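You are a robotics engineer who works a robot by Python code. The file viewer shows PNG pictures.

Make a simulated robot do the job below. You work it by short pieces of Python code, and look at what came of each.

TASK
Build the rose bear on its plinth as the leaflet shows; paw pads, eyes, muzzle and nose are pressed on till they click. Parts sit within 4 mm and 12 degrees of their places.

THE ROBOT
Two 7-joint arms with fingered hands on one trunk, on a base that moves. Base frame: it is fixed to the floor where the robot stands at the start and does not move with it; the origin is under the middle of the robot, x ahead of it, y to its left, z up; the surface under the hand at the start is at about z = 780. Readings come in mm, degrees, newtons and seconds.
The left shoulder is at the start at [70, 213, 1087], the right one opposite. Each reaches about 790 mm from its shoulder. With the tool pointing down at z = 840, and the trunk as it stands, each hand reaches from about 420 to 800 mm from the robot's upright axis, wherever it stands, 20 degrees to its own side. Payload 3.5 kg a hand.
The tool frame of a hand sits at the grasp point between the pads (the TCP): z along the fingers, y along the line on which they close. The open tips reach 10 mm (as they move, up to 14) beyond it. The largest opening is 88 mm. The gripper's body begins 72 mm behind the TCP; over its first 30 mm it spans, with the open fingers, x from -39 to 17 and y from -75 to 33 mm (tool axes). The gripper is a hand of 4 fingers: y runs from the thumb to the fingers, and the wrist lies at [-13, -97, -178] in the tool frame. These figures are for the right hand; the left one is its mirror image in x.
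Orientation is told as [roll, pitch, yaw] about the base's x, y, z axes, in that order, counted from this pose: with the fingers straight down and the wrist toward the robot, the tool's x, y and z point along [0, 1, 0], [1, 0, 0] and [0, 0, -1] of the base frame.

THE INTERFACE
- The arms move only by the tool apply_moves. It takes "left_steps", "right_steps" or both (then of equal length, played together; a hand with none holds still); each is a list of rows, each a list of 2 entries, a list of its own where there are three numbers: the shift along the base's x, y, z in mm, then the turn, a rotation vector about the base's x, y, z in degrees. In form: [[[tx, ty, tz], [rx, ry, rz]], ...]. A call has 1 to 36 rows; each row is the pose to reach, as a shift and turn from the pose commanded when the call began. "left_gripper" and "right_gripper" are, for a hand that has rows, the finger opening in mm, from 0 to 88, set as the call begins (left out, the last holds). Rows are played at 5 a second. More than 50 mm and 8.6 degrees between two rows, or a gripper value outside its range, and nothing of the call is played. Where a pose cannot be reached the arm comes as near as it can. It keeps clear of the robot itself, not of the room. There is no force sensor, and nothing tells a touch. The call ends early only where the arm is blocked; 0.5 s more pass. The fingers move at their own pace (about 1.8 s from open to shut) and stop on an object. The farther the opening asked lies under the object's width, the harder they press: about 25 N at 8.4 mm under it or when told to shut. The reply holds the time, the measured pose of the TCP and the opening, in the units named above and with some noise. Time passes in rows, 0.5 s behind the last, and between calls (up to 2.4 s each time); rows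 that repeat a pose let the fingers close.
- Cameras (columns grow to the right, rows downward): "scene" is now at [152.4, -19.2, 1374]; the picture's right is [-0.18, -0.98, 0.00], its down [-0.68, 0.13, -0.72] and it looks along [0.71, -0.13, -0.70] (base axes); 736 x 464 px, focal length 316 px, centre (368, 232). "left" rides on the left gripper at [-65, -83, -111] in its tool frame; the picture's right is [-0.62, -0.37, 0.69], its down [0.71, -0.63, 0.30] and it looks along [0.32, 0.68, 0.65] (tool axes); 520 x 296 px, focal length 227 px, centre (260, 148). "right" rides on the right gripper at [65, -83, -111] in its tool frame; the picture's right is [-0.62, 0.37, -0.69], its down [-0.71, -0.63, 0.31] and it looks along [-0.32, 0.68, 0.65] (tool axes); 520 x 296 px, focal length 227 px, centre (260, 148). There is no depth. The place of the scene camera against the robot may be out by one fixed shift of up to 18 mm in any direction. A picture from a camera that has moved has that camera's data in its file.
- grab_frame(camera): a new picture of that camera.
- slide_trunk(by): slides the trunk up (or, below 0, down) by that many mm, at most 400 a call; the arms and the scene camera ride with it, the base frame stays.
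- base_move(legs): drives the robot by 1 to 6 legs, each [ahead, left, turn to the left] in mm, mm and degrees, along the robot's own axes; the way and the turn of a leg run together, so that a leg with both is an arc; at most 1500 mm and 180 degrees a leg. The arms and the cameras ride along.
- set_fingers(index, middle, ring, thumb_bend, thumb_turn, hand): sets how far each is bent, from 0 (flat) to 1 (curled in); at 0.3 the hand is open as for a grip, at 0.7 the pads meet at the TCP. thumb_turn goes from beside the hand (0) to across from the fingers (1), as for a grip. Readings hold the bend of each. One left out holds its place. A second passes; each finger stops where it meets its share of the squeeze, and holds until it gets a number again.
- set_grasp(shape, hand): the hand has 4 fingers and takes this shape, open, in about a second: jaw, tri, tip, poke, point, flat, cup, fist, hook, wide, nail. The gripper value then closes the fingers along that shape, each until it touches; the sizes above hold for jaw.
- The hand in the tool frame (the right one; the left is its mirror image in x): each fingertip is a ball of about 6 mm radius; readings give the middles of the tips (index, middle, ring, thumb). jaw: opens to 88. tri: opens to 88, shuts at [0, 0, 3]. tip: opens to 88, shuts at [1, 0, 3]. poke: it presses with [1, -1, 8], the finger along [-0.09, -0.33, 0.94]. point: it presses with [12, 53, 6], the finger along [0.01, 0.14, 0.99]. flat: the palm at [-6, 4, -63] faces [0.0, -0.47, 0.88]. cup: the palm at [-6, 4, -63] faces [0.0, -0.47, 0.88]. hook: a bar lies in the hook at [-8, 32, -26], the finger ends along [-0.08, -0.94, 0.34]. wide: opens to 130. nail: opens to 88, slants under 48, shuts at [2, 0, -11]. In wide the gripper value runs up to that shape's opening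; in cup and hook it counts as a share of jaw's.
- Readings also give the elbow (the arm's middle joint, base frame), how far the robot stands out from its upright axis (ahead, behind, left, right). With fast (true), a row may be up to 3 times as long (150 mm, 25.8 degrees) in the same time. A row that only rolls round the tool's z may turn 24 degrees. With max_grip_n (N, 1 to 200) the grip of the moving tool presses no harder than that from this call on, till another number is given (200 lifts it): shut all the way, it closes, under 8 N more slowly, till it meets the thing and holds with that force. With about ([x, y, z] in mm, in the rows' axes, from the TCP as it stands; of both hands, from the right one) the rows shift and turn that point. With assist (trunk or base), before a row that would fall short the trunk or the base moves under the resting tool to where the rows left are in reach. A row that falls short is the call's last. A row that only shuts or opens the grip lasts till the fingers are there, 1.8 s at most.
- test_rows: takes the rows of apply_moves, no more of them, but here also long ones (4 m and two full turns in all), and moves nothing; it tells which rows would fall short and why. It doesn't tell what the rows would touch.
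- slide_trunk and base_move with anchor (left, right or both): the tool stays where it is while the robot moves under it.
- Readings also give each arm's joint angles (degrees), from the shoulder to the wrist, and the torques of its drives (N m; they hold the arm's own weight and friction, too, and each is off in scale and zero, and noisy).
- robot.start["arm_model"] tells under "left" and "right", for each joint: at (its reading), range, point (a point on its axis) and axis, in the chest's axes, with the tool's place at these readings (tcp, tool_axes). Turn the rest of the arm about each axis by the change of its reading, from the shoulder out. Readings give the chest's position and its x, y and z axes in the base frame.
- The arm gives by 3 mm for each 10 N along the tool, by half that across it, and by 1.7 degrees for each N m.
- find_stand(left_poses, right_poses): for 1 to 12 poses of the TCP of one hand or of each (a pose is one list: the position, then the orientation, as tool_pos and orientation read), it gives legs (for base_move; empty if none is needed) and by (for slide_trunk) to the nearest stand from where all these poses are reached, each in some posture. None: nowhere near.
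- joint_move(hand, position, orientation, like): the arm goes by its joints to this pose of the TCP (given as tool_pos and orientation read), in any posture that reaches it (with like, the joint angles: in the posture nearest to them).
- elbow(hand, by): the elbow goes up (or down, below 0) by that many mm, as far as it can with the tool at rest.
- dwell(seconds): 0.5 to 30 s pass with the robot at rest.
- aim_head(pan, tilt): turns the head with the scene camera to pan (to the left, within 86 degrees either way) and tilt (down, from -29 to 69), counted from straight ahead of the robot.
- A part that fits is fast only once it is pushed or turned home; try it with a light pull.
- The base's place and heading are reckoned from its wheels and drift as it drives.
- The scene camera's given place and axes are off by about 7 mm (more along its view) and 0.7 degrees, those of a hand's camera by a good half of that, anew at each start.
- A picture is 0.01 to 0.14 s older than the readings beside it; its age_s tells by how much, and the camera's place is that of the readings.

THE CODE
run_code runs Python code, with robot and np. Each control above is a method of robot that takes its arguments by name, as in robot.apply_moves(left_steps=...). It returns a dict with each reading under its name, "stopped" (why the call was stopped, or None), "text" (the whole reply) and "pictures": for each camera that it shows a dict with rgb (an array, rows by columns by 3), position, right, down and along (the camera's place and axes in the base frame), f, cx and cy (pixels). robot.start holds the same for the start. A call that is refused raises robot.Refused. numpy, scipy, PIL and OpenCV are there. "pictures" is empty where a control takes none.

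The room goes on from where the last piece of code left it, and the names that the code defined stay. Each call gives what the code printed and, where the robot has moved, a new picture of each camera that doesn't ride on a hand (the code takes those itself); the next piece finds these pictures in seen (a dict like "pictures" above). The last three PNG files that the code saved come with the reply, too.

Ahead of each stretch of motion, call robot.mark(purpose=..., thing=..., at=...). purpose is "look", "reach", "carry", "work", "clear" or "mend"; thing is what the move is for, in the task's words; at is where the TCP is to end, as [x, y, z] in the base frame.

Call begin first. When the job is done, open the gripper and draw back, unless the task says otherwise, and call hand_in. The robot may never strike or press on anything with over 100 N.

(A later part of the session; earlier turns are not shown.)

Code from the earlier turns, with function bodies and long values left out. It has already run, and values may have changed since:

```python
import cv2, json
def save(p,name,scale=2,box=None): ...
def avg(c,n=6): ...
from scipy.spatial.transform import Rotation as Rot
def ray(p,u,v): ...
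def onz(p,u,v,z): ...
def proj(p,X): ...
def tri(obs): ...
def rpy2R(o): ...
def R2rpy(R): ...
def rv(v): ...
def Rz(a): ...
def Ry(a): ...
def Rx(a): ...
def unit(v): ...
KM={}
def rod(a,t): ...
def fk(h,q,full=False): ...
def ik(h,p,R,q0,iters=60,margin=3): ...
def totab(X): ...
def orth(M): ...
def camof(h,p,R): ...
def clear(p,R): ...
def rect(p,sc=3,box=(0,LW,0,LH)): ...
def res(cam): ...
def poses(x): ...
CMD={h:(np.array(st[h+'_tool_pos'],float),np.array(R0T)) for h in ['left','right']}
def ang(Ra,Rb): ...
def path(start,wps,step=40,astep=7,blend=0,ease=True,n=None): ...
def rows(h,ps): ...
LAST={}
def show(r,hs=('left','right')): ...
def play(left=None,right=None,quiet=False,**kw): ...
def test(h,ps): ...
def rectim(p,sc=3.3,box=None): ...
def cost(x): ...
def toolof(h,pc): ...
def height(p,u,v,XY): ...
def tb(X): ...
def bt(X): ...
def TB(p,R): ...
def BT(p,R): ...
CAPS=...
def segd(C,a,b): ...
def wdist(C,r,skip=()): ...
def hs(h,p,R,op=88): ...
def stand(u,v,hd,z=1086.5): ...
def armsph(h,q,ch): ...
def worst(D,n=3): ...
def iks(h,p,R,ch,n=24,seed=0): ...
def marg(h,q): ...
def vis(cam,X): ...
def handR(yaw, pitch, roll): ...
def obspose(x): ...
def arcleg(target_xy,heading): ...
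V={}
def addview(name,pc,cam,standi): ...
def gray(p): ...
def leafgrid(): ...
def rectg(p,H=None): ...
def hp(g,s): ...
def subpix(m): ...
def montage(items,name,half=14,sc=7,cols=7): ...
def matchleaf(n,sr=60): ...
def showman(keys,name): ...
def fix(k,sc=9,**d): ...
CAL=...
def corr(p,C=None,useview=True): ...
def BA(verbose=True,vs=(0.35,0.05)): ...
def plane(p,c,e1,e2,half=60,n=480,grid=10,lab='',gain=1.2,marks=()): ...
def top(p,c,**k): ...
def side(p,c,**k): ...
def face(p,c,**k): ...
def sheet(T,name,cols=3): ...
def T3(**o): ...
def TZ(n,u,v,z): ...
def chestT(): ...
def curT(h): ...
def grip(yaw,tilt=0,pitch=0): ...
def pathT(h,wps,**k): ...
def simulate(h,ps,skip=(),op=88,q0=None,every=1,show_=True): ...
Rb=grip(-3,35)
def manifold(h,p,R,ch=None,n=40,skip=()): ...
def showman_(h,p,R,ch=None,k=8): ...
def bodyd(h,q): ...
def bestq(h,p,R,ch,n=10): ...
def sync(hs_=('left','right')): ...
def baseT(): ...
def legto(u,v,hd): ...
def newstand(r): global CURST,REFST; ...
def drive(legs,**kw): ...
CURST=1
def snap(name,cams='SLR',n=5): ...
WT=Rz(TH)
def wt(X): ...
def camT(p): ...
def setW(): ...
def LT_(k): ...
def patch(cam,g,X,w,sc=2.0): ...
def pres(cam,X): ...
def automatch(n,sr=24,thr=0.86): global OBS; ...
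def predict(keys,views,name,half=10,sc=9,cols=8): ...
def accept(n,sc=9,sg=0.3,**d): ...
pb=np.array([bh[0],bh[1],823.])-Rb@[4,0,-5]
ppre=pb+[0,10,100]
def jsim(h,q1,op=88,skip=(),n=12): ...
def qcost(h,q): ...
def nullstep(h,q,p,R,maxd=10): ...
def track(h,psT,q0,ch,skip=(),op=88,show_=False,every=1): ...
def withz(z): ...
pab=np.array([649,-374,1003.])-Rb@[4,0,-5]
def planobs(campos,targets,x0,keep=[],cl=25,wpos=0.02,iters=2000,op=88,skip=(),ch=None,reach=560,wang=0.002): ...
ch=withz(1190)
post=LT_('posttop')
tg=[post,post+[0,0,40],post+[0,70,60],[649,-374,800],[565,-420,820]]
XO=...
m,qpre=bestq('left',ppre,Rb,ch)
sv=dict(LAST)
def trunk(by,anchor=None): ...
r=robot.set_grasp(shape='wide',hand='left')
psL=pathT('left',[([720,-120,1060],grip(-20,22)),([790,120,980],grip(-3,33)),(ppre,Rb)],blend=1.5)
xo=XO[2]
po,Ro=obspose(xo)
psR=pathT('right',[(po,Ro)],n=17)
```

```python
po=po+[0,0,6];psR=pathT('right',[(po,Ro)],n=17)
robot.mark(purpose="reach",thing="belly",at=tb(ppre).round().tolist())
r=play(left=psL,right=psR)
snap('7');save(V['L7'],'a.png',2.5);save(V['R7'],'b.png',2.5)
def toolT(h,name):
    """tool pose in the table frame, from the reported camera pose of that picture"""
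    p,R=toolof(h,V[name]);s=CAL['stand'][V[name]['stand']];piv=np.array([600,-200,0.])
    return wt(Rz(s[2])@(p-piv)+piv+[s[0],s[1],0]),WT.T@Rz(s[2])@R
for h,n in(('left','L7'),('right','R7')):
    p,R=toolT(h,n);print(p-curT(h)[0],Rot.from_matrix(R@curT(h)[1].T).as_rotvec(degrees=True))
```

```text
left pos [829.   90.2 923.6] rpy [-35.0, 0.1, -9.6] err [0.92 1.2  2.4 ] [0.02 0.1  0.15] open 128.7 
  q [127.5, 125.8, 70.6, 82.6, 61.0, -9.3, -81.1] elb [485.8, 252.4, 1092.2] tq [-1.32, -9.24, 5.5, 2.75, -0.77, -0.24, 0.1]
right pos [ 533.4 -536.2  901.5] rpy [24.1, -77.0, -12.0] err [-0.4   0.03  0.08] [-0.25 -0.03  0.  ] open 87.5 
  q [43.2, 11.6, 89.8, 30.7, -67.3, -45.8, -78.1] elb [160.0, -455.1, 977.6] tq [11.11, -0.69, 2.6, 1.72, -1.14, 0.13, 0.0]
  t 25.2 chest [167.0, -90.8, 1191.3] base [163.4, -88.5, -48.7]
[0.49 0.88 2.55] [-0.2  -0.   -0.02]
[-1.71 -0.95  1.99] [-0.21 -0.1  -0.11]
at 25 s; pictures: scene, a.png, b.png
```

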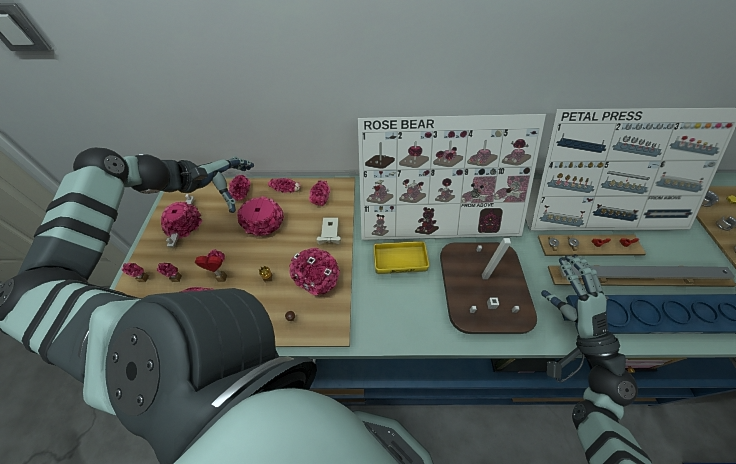

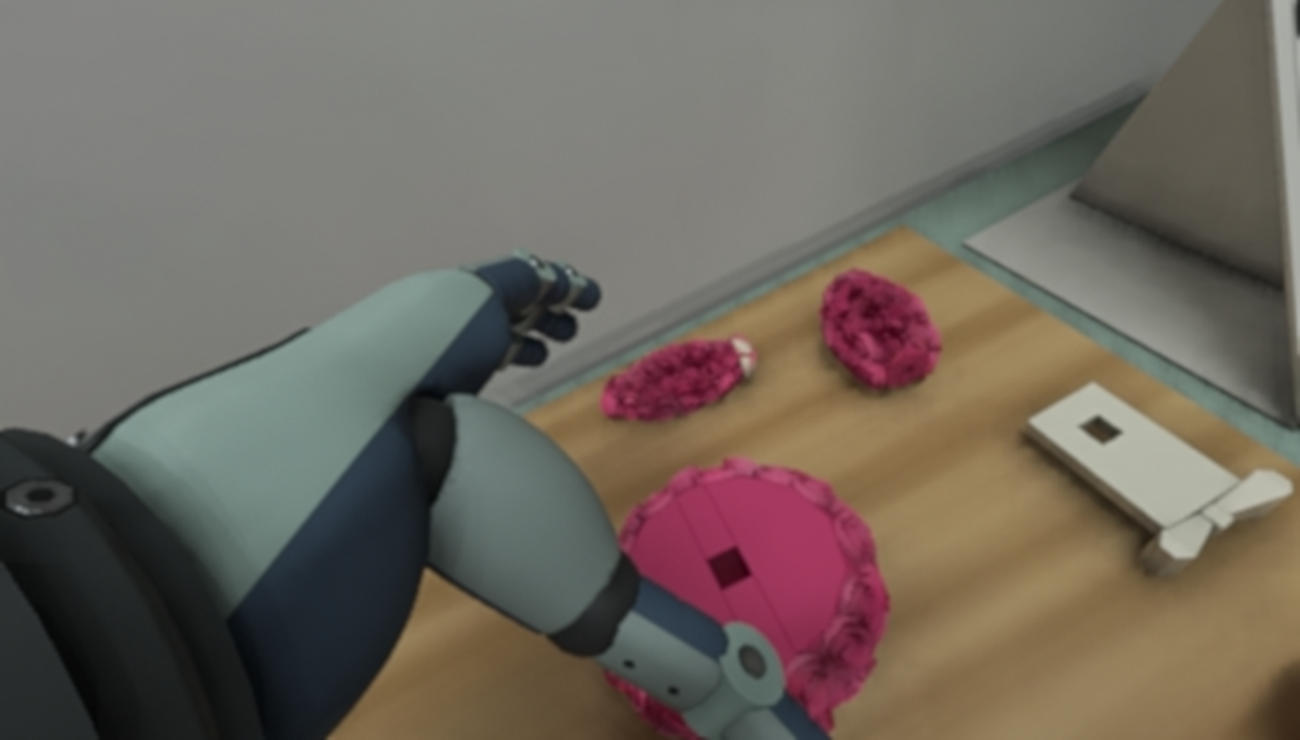

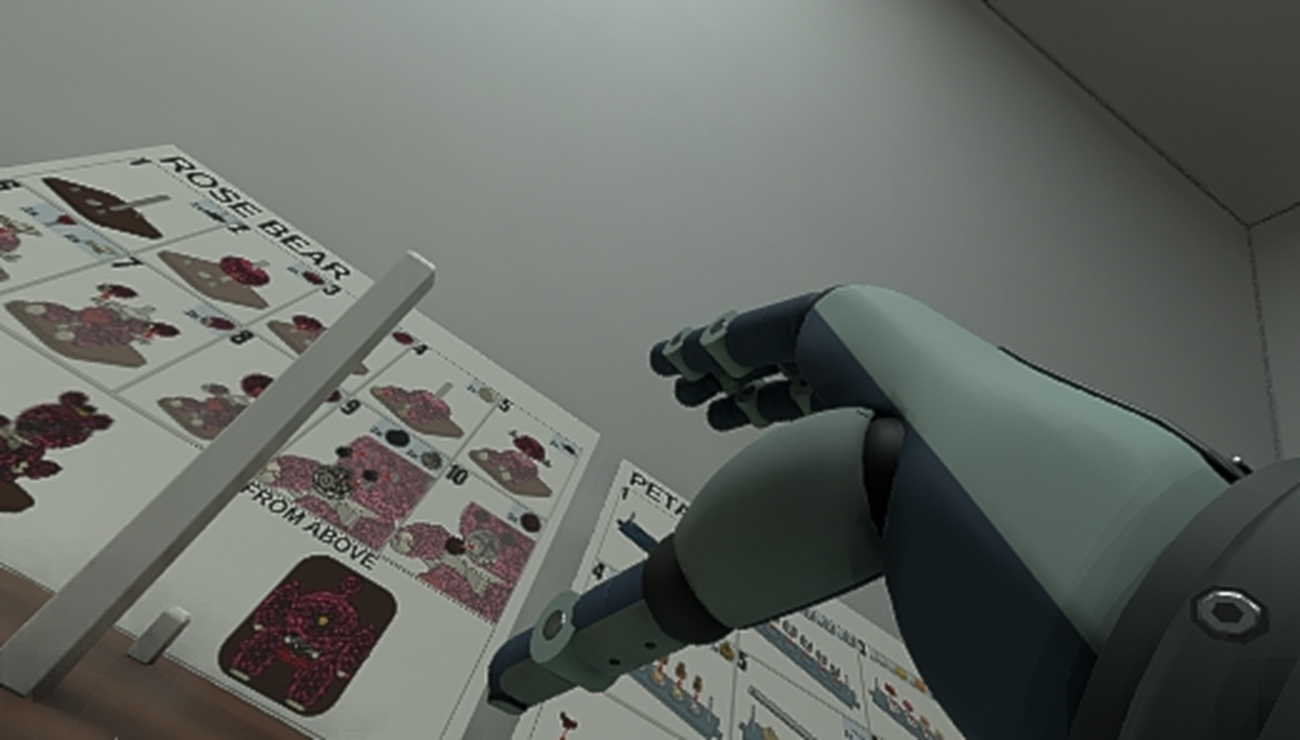

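```python
automatch('S7');automatch('R7');BA(False);setW()
print([(n,CAL['view'][n]) for n in('S7','R7')])
predict(['bellyhole','bowhole','headtop','sock','pegT','posttop'],['S7','L7','R7'],'a.png')
bh=LT_('bellyhole')
sheet([top(V['L7'],bh,half=65),top(V['S7'],[680,260,810],half=65),top(V['S7'],[815,400,800],half=100),side(V['S7'],[650,255,840],half=60),side(V['R1'],[650,255,840],half=60),side(V['R7'],LT_('posttop'),half=15,grid=5)],'b.png')
save(V['S7'],'c.png',5,(100,150,380,320))
```

```text
S7 218 216 shift px [ 0.05 -0.19]
R7 158 156 shift px [0.01 0.28]
[('S7', array([-0.15,  0.09,  0.07, -0.01,  0.03,  0.01])), ('R7', array([ 0.51,  0.21,  0.34, -0.04,  0.03, -0.02]))]
at 25 s; pictures: a.png, b.png, c.png
```

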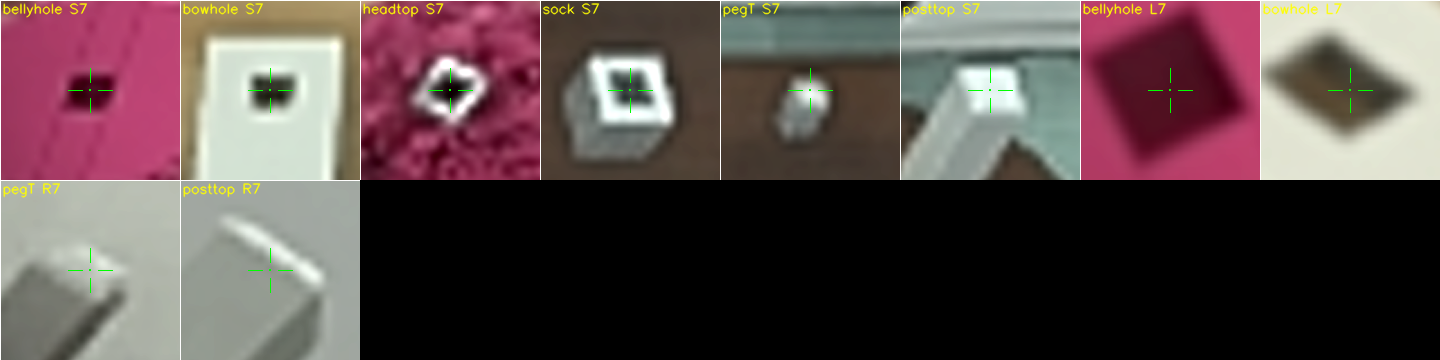

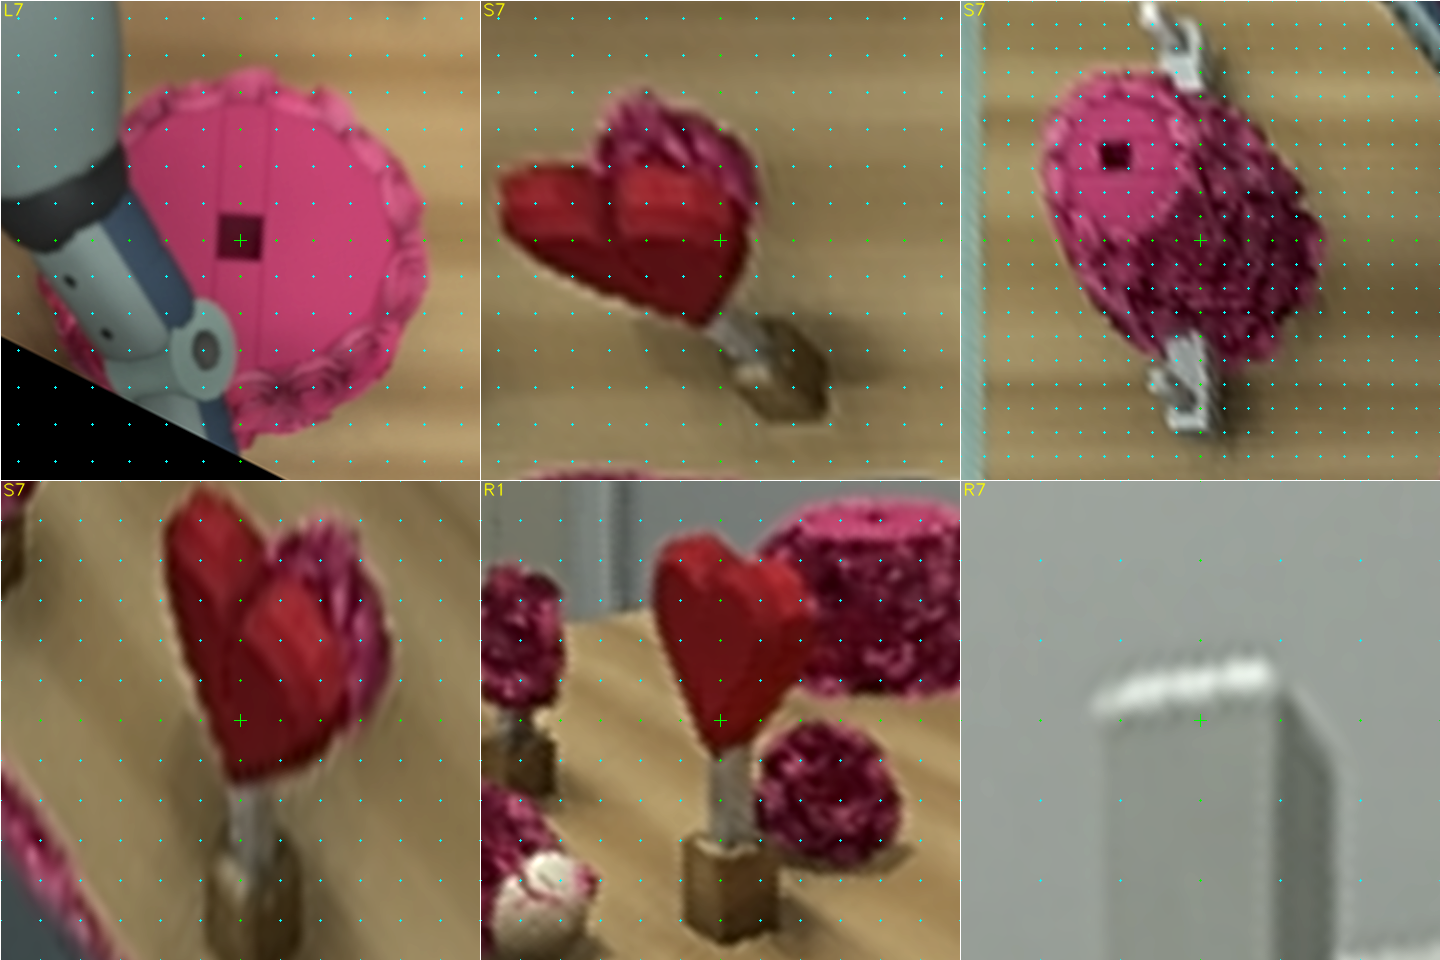

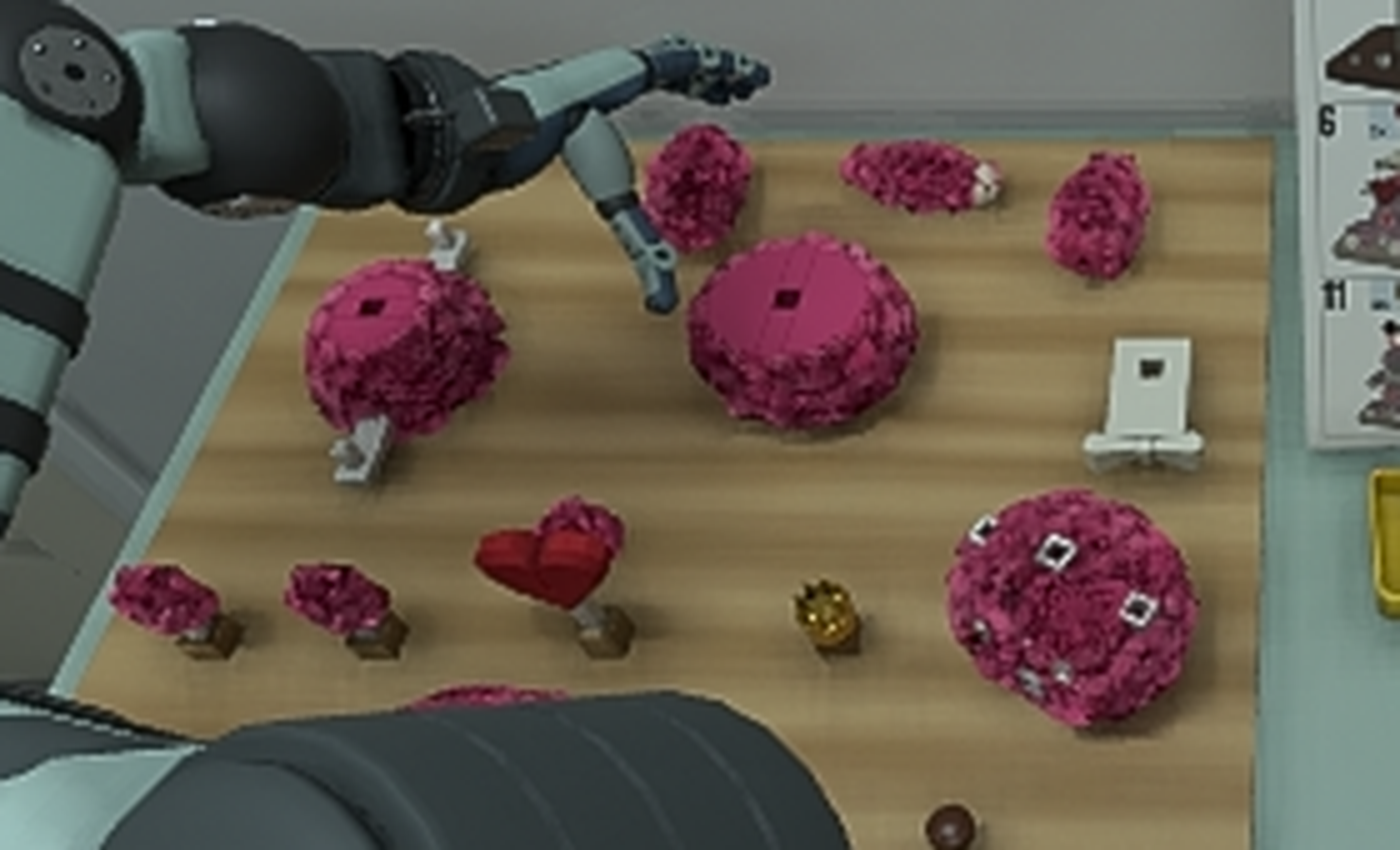

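```python
accept('S7',bellyhole=(1,1),bowhole=(2,1),headtop=(0,0),sock=(0,-1),posttop=(0,0));accept('L7',bellyhole=(-1,-2),bowhole=(-11,-4))
CAPS.update(heart=([648,253,800],[648,253,860],26))
def now(h):
    n='_tmp';V[n]=dict(robot.grab_frame(camera=h)['pictures'][h],cam=h,stand=CURST);return toolT(h,n)
def err(h):
    p,R=now(h);e=p-curT(h)[0];print(h,'at',p,'err',e,Rot.from_matrix(R@curT(h)[1].T).as_rotvec(degrees=True));return e
def grasp(h,op,n=None,rows_=1):
    r=play(**{h:[CMD[h]]*rows_},quiet=True,**{h+'_gripper':op},**({'max_grip_n':n} if n else {}))
    print('open',r[h+'_opening'],'tips',r[h+'_fingertips'],'bend',r[h+'_bend'],'t',r['time_s']);return r
robot.mark(purpose="reach",thing="belly",at=tb(pb).round().tolist())
r=play(left=pathT('left',[(pb-[0.5,0.9,1.5],Rb)],step=30));err('left')
snap('8','L');sheet([top(V['L8'],bh,half=65,n=600),top(V['L8'],bh,half=15,grid=5,n=600)],'a.png',2)
```

```text
left pos [827.   80.6 822.9] rpy [-35.0, 0.1, -9.7] err [0.69 2.69 3.2 ] [0.02 0.1  0.06] open 128.7 
  q [137.3, 128.2, 49.4, 73.7, 48.3, -11.2, -89.7] elb [487.2, 233.1, 1058.4] tq [-0.47, -10.92, 4.06, 2.45, -0.4, -0.18, 0.08]
  t 26.7 chest [167.2, -91.0, 1191.9] base [163.4, -88.5, -48.7]
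left at [812.27 176.16 823.64] err [0.28 1.31 3.94] [-0.23  0.15 -0.01]
at 27 s; pictures: scene, a.png
```

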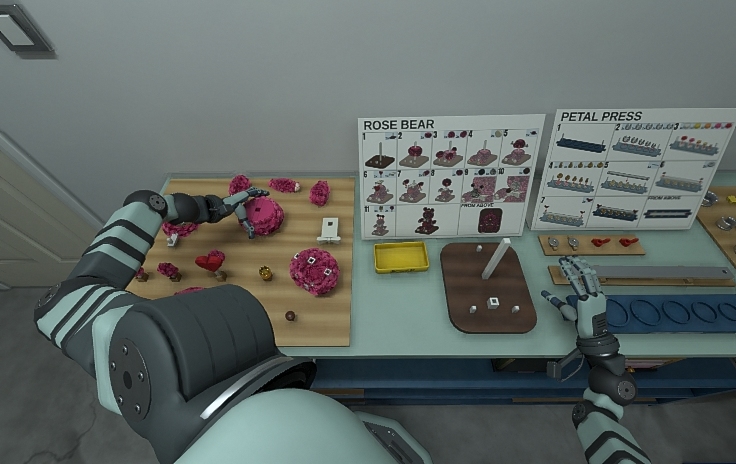

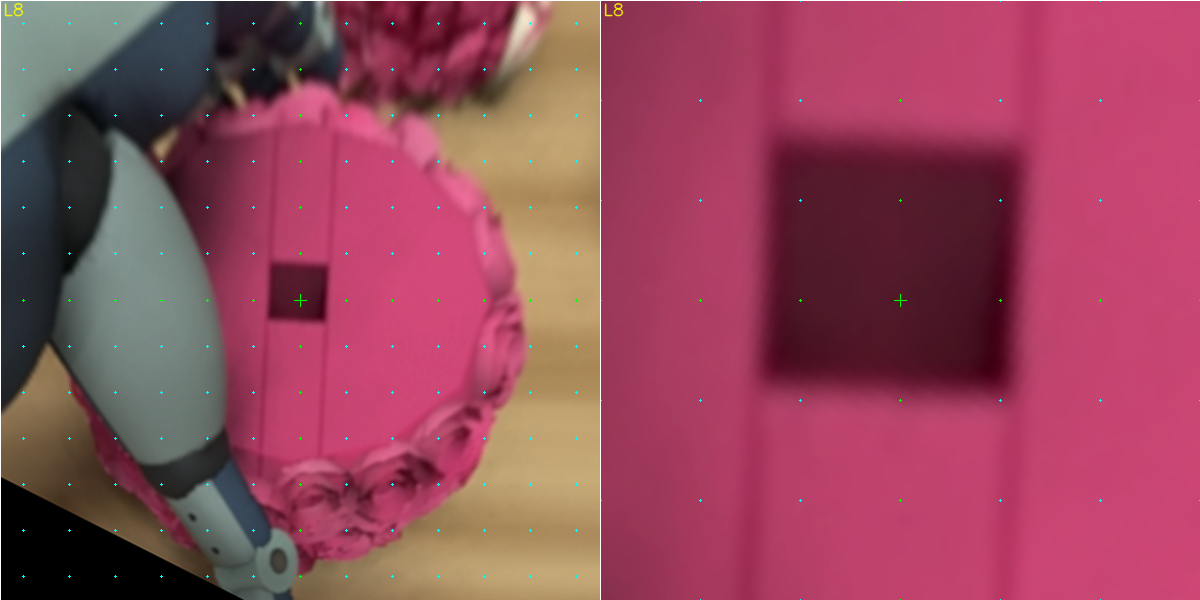

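```python
snap('8','S');predict(['bellyhole','bowhole'],['S7','S8'],'a.png',half=14,sc=9,cols=4)
robot.mark(purpose="reach",thing="belly",at=tb(pb).round().tolist())
r=grasp('left',60,25,2);err('left')
snap('9','LS');sheet([top(V['L9'],bh,half=65,n=600),top(V['L9'],bh,half=15,grid=5,n=600)],'b.png',2);save(V['S9'],'c.png',8,(200,170,320,260))
```

```text
open 114.3 tips [[-5.7, 56.9, -2.2], [9.3, 54.7, 0.8], [23.3, 52.8, -0.9], [-1.0, -69.6, -10.6]] bend [0.26, 0.27, 0.28, 0.0, 1.0] t 28.0
left at [812.92 176.34 823.27] err [0.93 1.49 3.57] [-0.2  -0.29 -0.04]
at 28 s; pictures: scene, a.png, b.png, c.png
```

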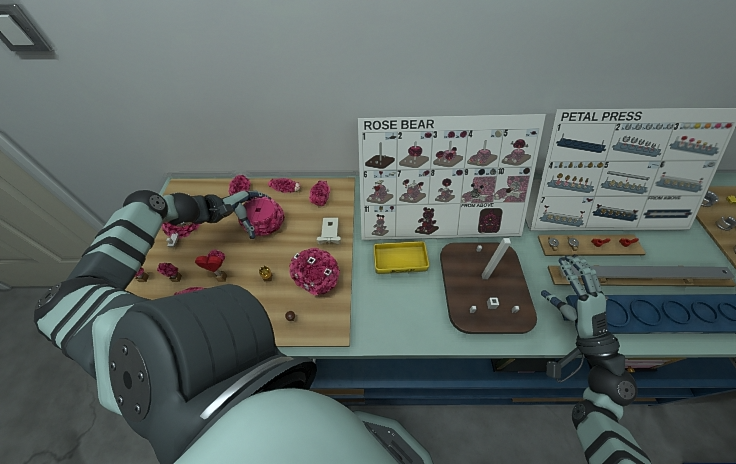

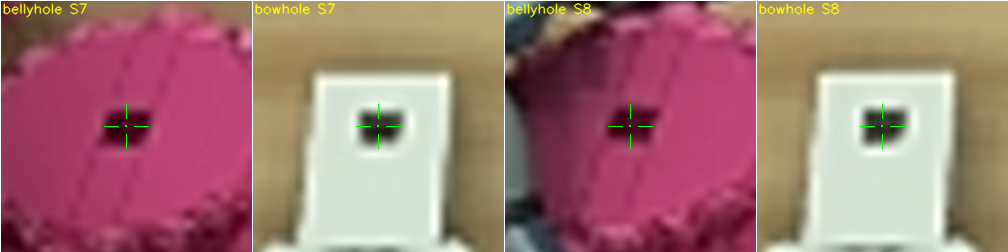

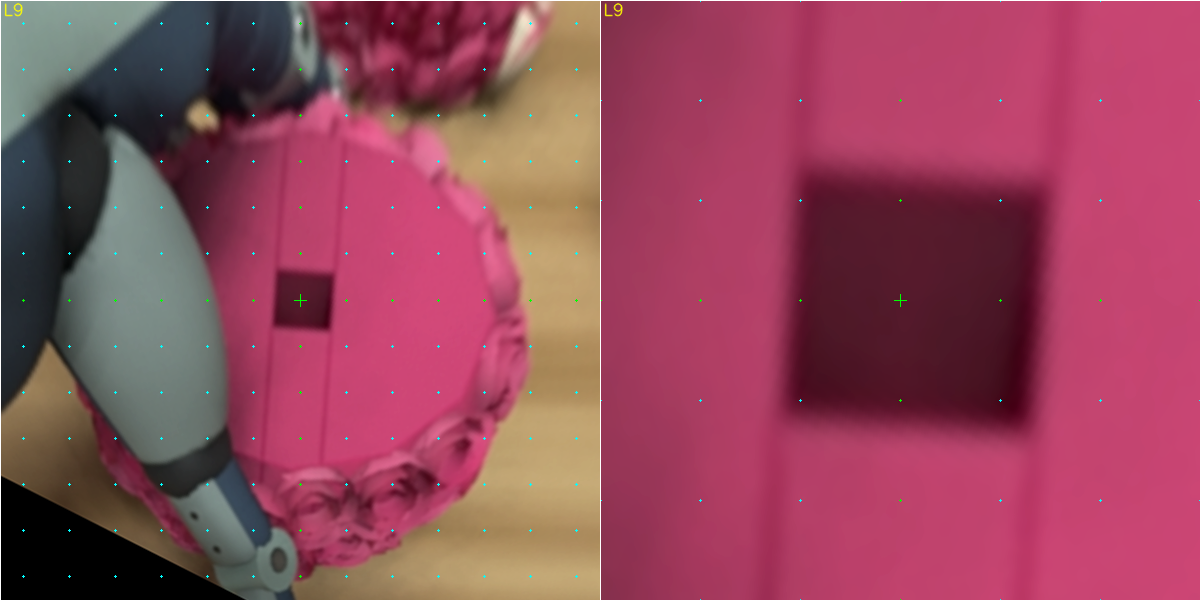

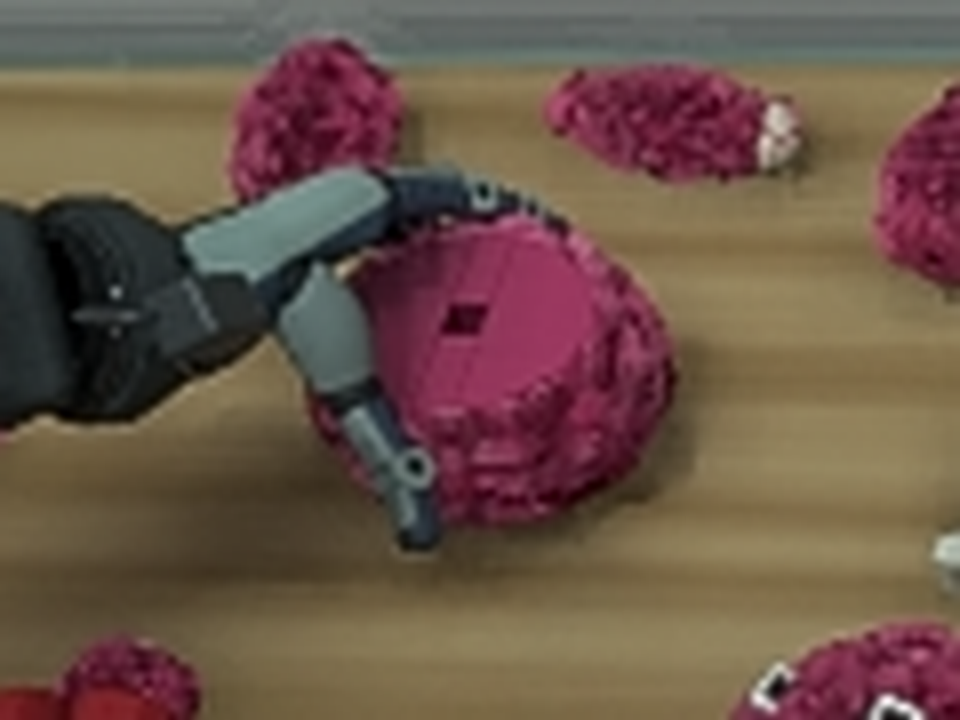

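```python
p,R=toolT('left','L0')
a=plane(V['R1'],p+R@[0,0,-30],R[:,1],-R[:,2],half=90,n=720,gain=2.2)
p,R=toolT('left','L9')
b=plane(V['S9'],p+R@[0,0,-30],R[:,1],-R[:,2],half=90,n=720,gain=1.6)
p,R=toolT('left','L7')
c=plane(V['S7'],p+R@[0,0,-30],R[:,1],-R[:,2],half=90,n=720,gain=1.6)
p,R=toolT('left','L6')
d=plane(V['R6'],p+R@[0,0,-30],R[:,1],-R[:,2],half=90,n=720,gain=2.2)
sheet([a,d,c,b],'a.png',2)
```

```text
at 28 s; pictures: a.png
```

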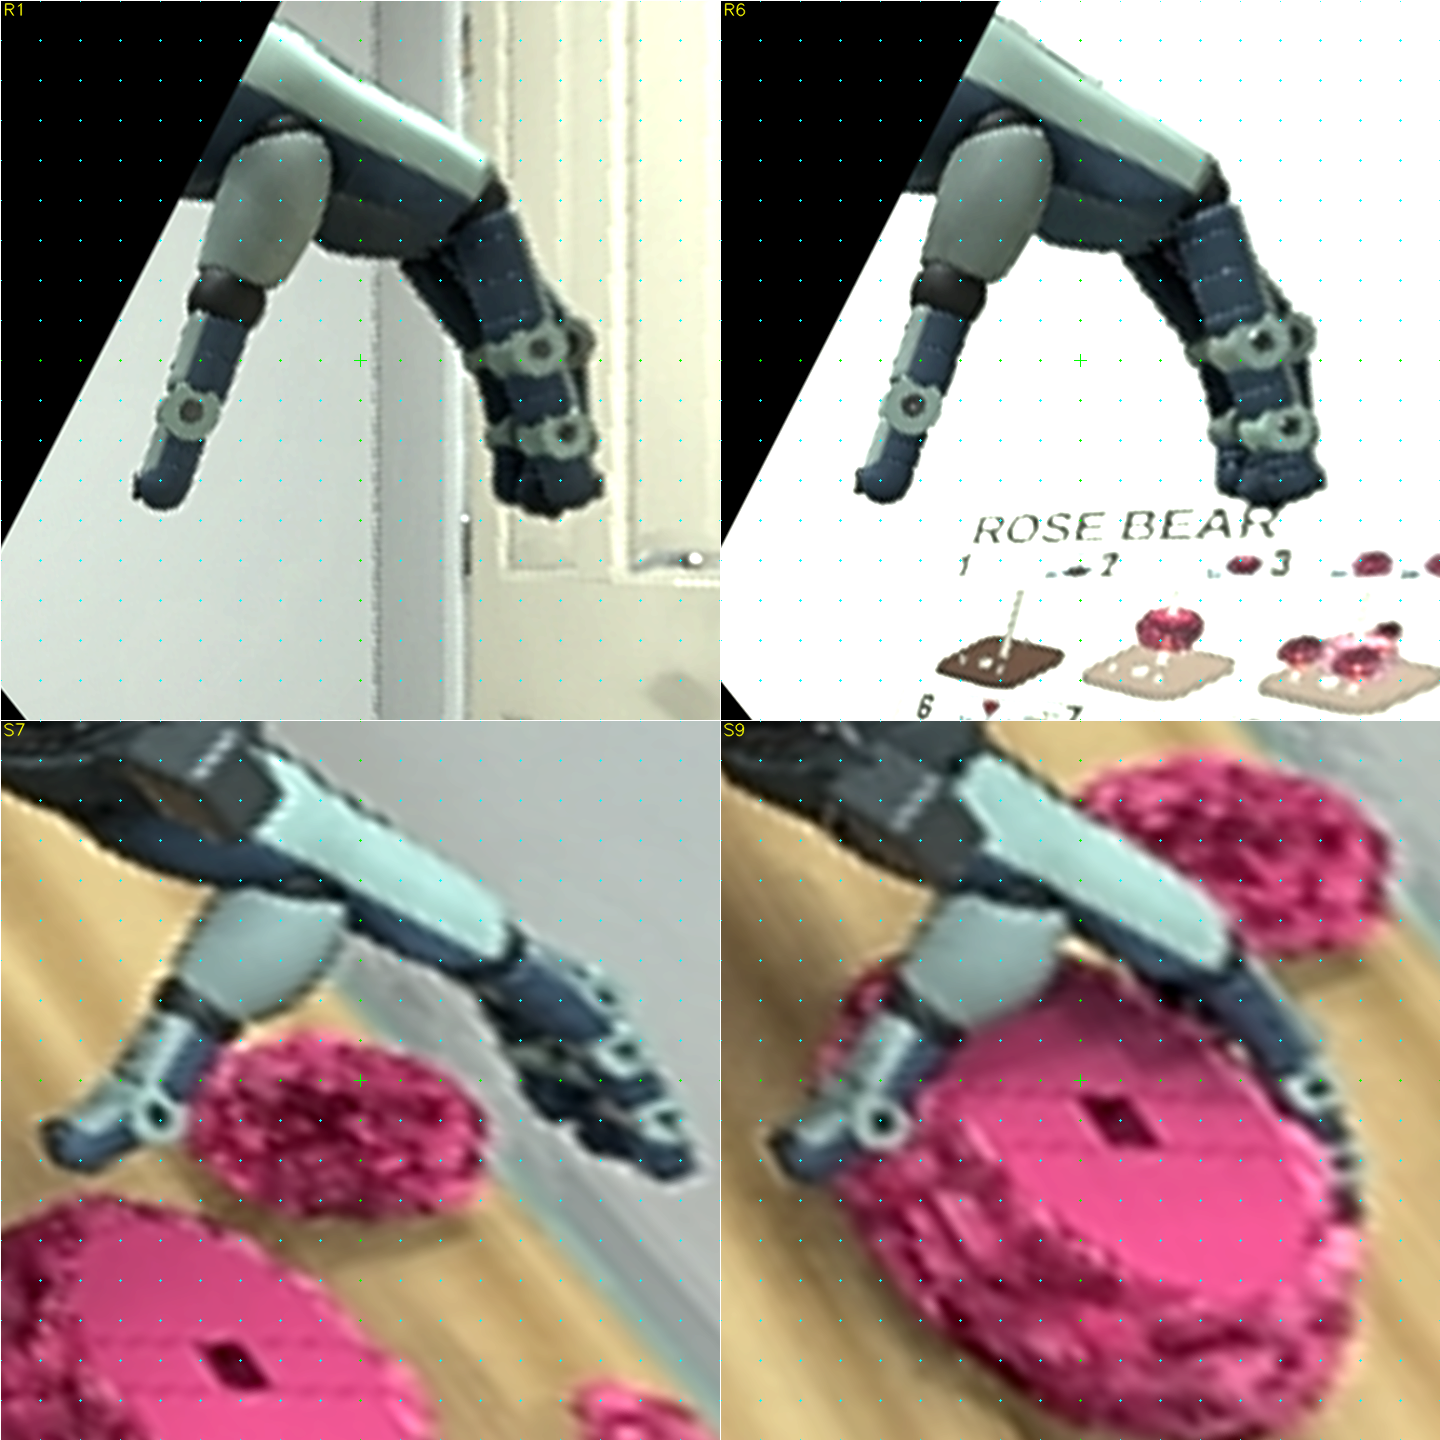

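```python
def quad(p,guess,half=16,thr=None):
    """corners and centre of a dark square near guess (pixel)"""
    g=gray(p);s=6;u,v=guess;M=np.array([[1/s,0,u-half-0.5+0.5/s],[0,1/s,v-half-0.5+0.5/s]]);n=2*half*s
    t=cv2.warpAffine(g,M,(n,n),flags=cv2.INTER_CUBIC|cv2.WARP_INVERSE_MAP)
    lo=np.percentile(t[n//2-2*s:n//2+2*s,n//2-2*s:n//2+2*s],50);hi=np.percentile(t,70);m=(t<(thr or (lo+hi)/2)).astype(np.uint8)
    _,lab=cv2.connectedComponents(m);m=lab==lab[n//2,n//2];yy,xx=np.nonzero(m)
    return np.c_[u-half+(xx+0.5)/s,v-half+(yy+0.5)/s]
def sqfit(cam,pix,c,nrm):
    """square hole: back-project its pixels on the plane (c,nrm); centre, side, yaw (deg, mod 90) about z"""
    D=cam['along']+np.outer(pix[:,0]-cam['cx'],cam['right'])/cam['f']+np.outer(pix[:,1]-cam['cy'],cam['down'])/cam['f']
    t=((np.asarray(c)-cam['position'])@nrm)/(D@nrm);X=cam['position']+D*t[:,None];w=t**3;m=(X*w[:,None]).sum(0)/w.sum()
    z=(X[:,0]-m[0])+1j*(X[:,1]-m[1]);a=np.degrees(np.angle(-(w*z**4).sum()))/4
    return m,np.sqrt(6*(w*abs(z)**2).sum()/w.sum()),a
def bellytop(n,off=None):
    p,R=toolT('left',n);cam=camT(V[n]);c=p+R@(offB if off is None else off);m,s,a=sqfit(cam,quad(V[n],proj(cam,c),22),c,np.array([0,0,1.]));return R.T@(m-p),s,a,m
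p,R=toolT('left','L9');offB=R.T@(bh-p);print(offB,bellytop('L9'))
tq0=LAST['left_joint torques']
robot.mark(purpose="carry",thing="belly",at=tb(pab).round().tolist())
r=play(left=pathT('left',[(curT('left')[0]+[0,0,30],Rb)],step=15));err('left');print(r['left_fingertips'])
snap('10','LS');print(bellytop('L10'))
p,R=toolT('left','L10');c=p+R@offB
sheet([top(V['L10'],c,half=65,n=600),top(V['S10'],c,half=65,n=600)],'b.png',2)
```

```text
[-11.15  -0.09 -26.97] (array([-11.77,  -0.13, -26.54]), np.float64(12.699319790502866), np.float64(-3.985944085485459), array([812.94, 182.02, 851.73]))
left pos [826.7  78.1 850.6] rpy [-35.0, -0.1, -9.6] err [0.39 0.19 0.9 ] [-0.02 -0.1   0.16] open 115.2 
  q [134.6, 128.2, 55.8, 78.0, 52.2, -9.2, -86.9] elb [484.0, 240.0, 1063.6] tq [-0.83, -10.44, 5.28, 3.03, -0.72, -0.35, 0.11]
  t 29.1 chest [167.9, -89.4, 1190.4] base [163.4, -88.5, -48.7]
left at [811.07 175.88 849.7 ] err [-0.91  1.03  0.  ] [-0.17  0.02 -0.03]
[[-5.3, 55.4, -2.9], [9.7, 54.9, 0.2], [23.3, 52.3, -0.9], [-0.2, -69.8, -13.1]]
(array([-11.22,  -1.19, -26.92]), np.float64(12.642078687733283), np.float64(-5.116430635363735), array([810.23, 182.28, 878.17]))
at 29 s; pictures: scene, b.png
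```

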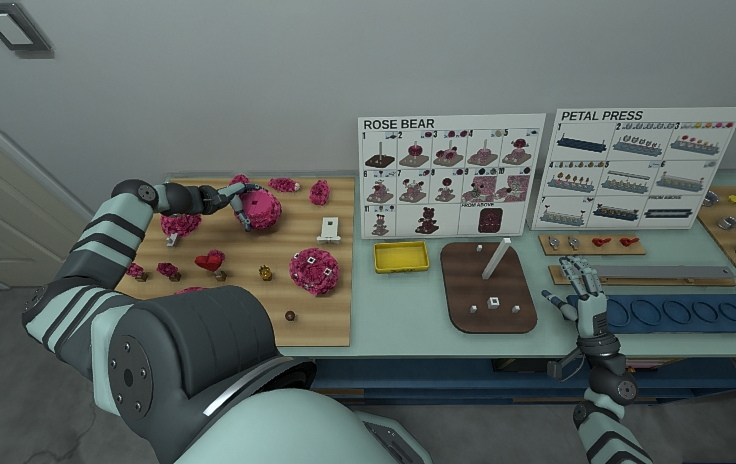

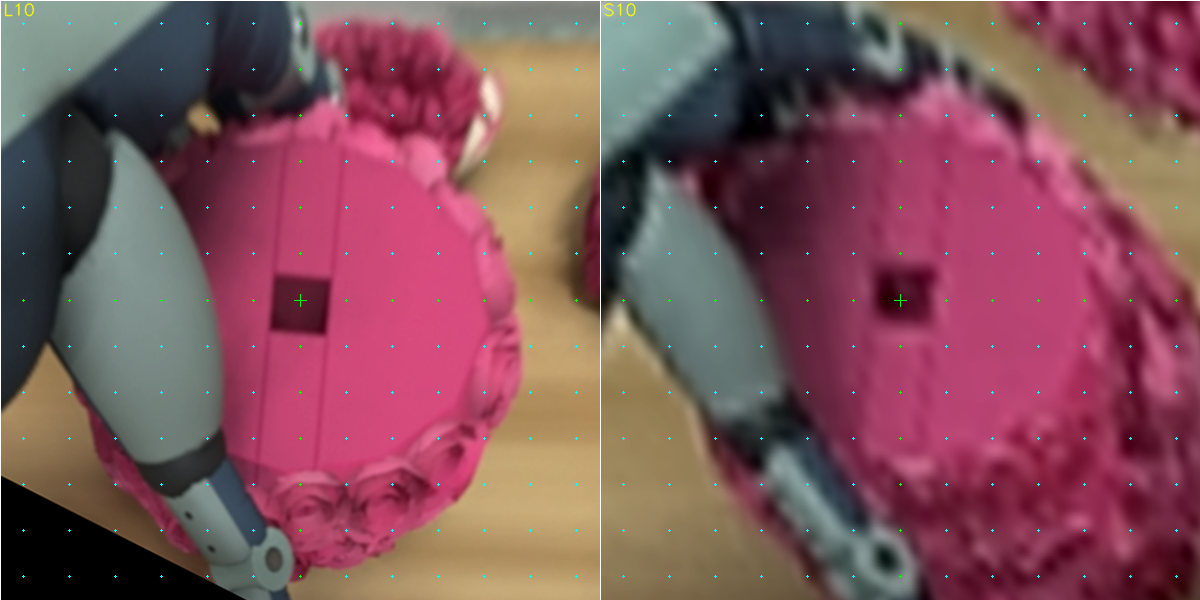

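```python
CAPS.pop('belly');offB=bellytop('L10')[0]
Rb2=grip(2.1,35);post=LT_('posttop')
def tcp_for(X,off,R): return np.asarray(X,float)-R@off
p1=tcp_for(post+[0,65,64+30],offB,Rb2)
ps=pathT('left',[([805,160,975],Rb),([745,-90,1015],grip(0,35)),(p1,Rb2)],blend=1.3,step=38)
p2=tcp_for(post+[0,0,64+8],offB,Rb2);p3=tcp_for([post[0],post[1],864],offB,Rb2)
print(len(ps),test('left',ps+[TB(p2,Rb2),TB(p3,Rb2)]))
print(track('left',[BT(*q) for q in ps],LAST['left_joint angles'],chestT(),op=125)[1])
```

```text
19 every row is in reach
left fingertips at the last pose, as now bent (base frame): [[657.0, -459.0, 841.0], [657.0, -448.0, 831.0], [655.0, -436.0, 824.0], [532.0, -439.0, 847.0]]
[ -0.   7.  58.  94. 172.]
at 29 s; pictures: scene
```

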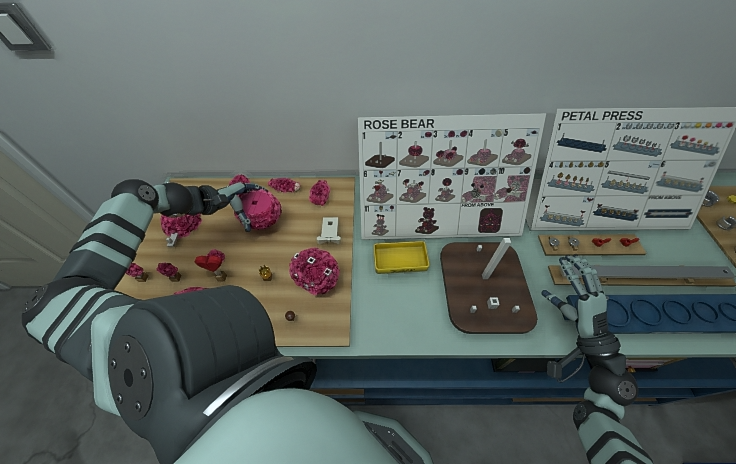

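```python
robot.mark(purpose="carry",thing="belly",at=tb(p2).round().tolist())
r=play(left=ps);err('left');print(r['left_fingertips'])
snap('11');print(bellytop('L11'))
p,R=toolT('left','L11');c=p+R@offB
sheet([top(V['L11'],c,half=55),top(V['S11'],c,half=55),top(V['R11'],c-[0,0,64],half=55,gain=2)],'b.png');save(V['R11'],'a.png',2.5)
```

```text
left pos [ 608.7 -388.  1017.6] rpy [-34.9, 0.1, -4.8] err [0.38 0.95 0.37] [ 0.11  0.09 -0.14] open 115.5 
  q [123.3, 29.8, 57.1, 127.1, 69.8, 34.3, 60.3] elb [618.7, -96.6, 1325.2] tq [11.95, -0.14, 4.21, -1.61, 0.2, 0.6, 0.06]
  t 34.1 chest [165.9, -93.1, 1190.1] base [163.4, -88.5, -48.7]
left at [ 650.8  -313.92 1018.87] err [0.36 0.49 1.65] [ 0.01  0.08 -0.22]
[[-4.8, 54.5, -2.7], [9.2, 54.4, 0.5], [23.3, 52.3, -0.9], [0.8, -69.0, -11.6]]
(array([-12.55,  -0.36, -25.99]), np.float64(12.450035986594063), np.float64(-0.5044679601208942), array([ 650.33, -309.32, 1047.36]))
at 34 s; pictures: scene, b.png, a.png
```

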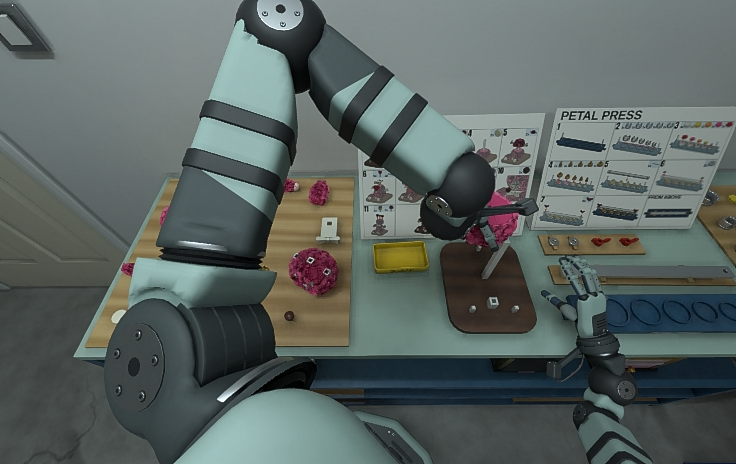

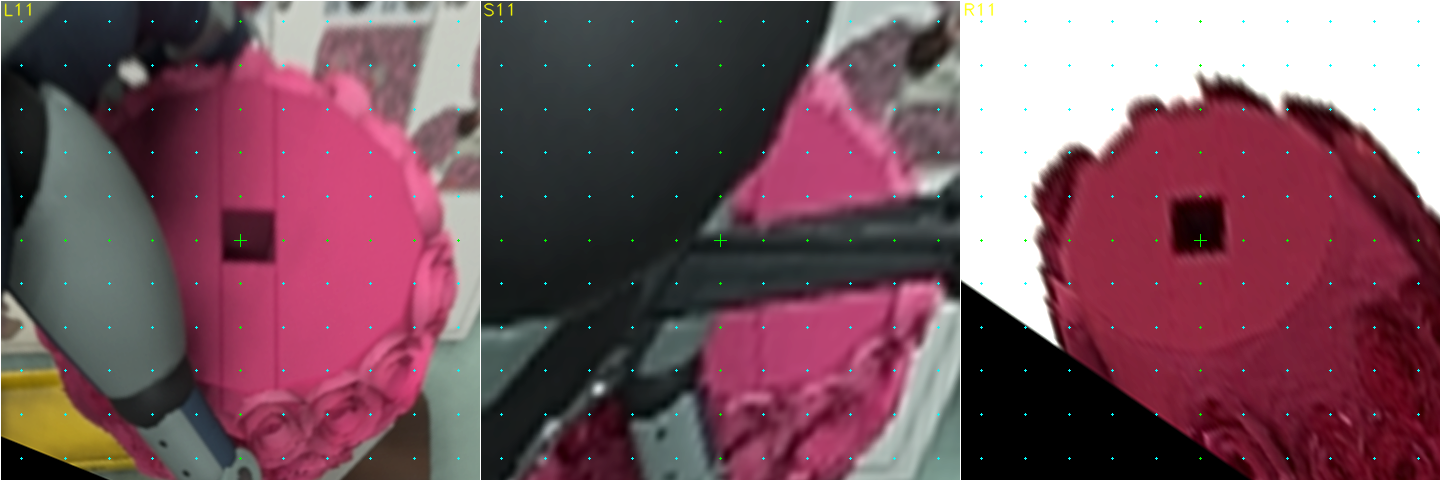

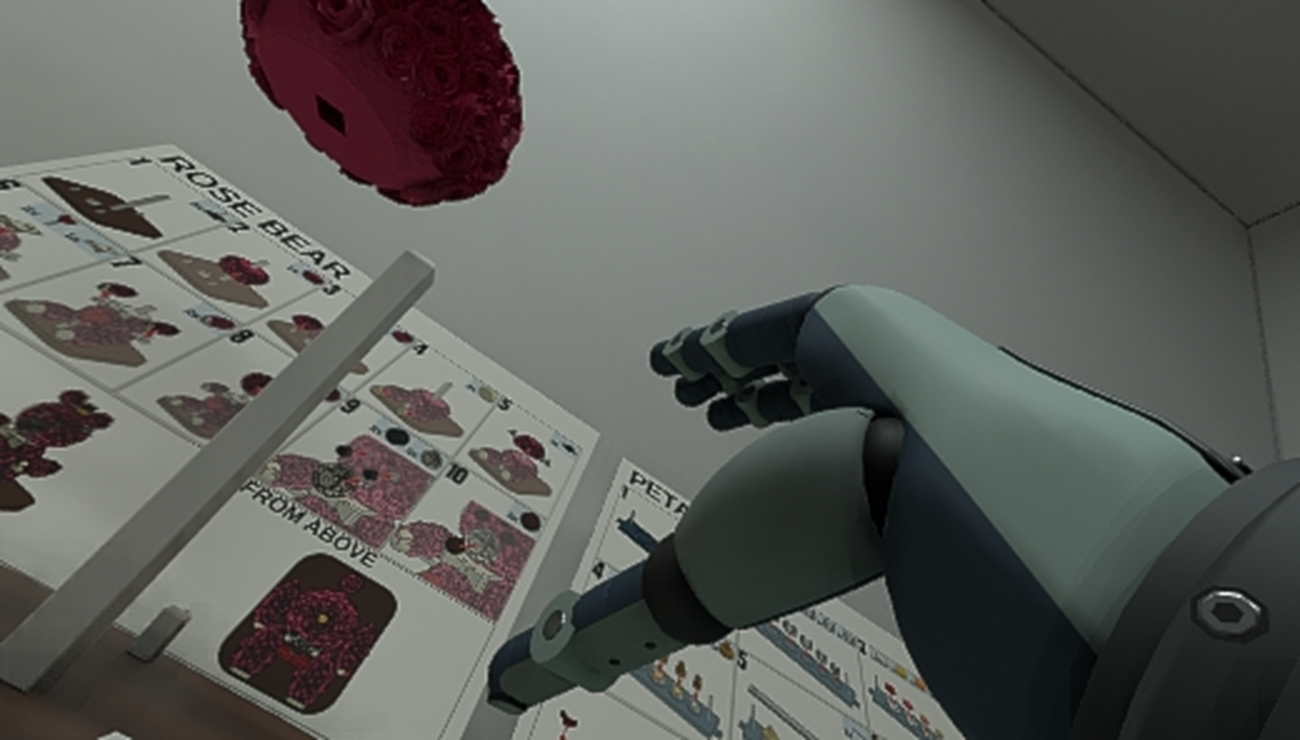

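```python
def holeobs(n,X,half=12):
    cam=camT(V[n]);m,s,a=sqfit(cam,quad(V[n],proj(cam,X),half),X,np.array([0,0,1.]));return m,s,a
def inhand(lst,h='left'):
    """lst: (view, left-pose view, 3D point on the ray) -> point in the tool frame"""
    A=np.zeros((3,3));b=np.zeros(3);L=[]
    for n,ln_,X in lst:
        p,R=toolT(h,ln_);o=R.T@(camT(V[n])['position']-p);d=unit(R.T@(X-p)-o);M=np.eye(3)-np.outer(d,d);A+=M;b+=M@o;L.append((o,M))
    x=np.linalg.solve(A,b);return x,[round(float(np.linalg.norm(M@(x-o))),2) for o,M in L]
automatch('R11');BA(False);setW();print(CAL['view']['R11'])
p,R=toolT('left','L11');c=p+R@offB
m11=holeobs('R11',c+[3,0,-64]);print(m11)
offH=R.T@(c+[1.5,-0.7,-65.2]-p);post=LT_('posttop');Rb2=grip(2.6,35)
e=np.array([0.4,0.5,1.6]);p2=tcp_for(post+[0,0,10],offH,Rb2)
r=play(left=pathT('left',[(p2-e,Rb2)],step=25));err('left')
snap('12');automatch('R12');BA(False);setW();print(CAL['view']['R12'],bellytop('L12'))
p,R=toolT('left','L12');m12=holeobs('R12',p+R@offH);print(m12,post)
x,e_=inhand([('R11','L11',m11[0]),('R12','L12',m12[0])]);print(x,e_,p+R@x)
sheet([top(V['R12'],[post[0],post[1],(p+R@offH)[2]],half=25,gain=2,grid=5),side(V['R12'],post,half=25,gain=1.6,grid=5),top(V['L12'],[post[0],post[1],(p+R@offH)[2]+64],half=25,grid=5)],'b.png')
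```

```text
R11 160 148 shift px [-0.74  1.24]
[-0.63 -0.32  0.72 -0.06 -0.1   0.05]
(array([ 649.67, -307.96,  983.36]), np.float64(11.944460151236777), np.float64(2.9284477446091404))
left pos [ 600.8 -450.9  996.8] rpy [-34.9, 0.2, -4.3] err [1.16 1.52 0.25] [ 0.11  0.19 -0.13] open 94.3 
  q [117.2, 19.0, 57.7, 112.6, 66.4, 33.3, 58.1] elb [596.7, -151.7, 1306.6] tq [13.04, 1.2, 4.14, -1.48, 0.17, 0.68, 0.12]
  t 35.6 chest [165.7, -93.6, 1190.1] base [163.4, -88.5, -48.7]
left at [ 648.54 -377.61  997.28] err [-0.45  0.81  0.73] [ 0.13  0.13 -0.26]
R12 158 158 shift px [-0.56  0.83]
[-0.51 -0.36  0.57 -0.04 -0.08  0.05] (array([ -8.5 ,  -0.14, -28.82]), np.float64(28.085779057168807), np.float64(-38.476083406203415), array([ 647.97, -368.15, 1025.79]))
(array([ 647.51, -367.42,  960.58]), np.float64(16.72994067237714), np.float64(30.98454281481317)) [ 649.52 -372.42  951.44]
[27.94 12.91 14.85] [1.18, 1.18] [ 660.68 -362.68  969.1 ]
at 36 s; pictures: scene, b.png
```

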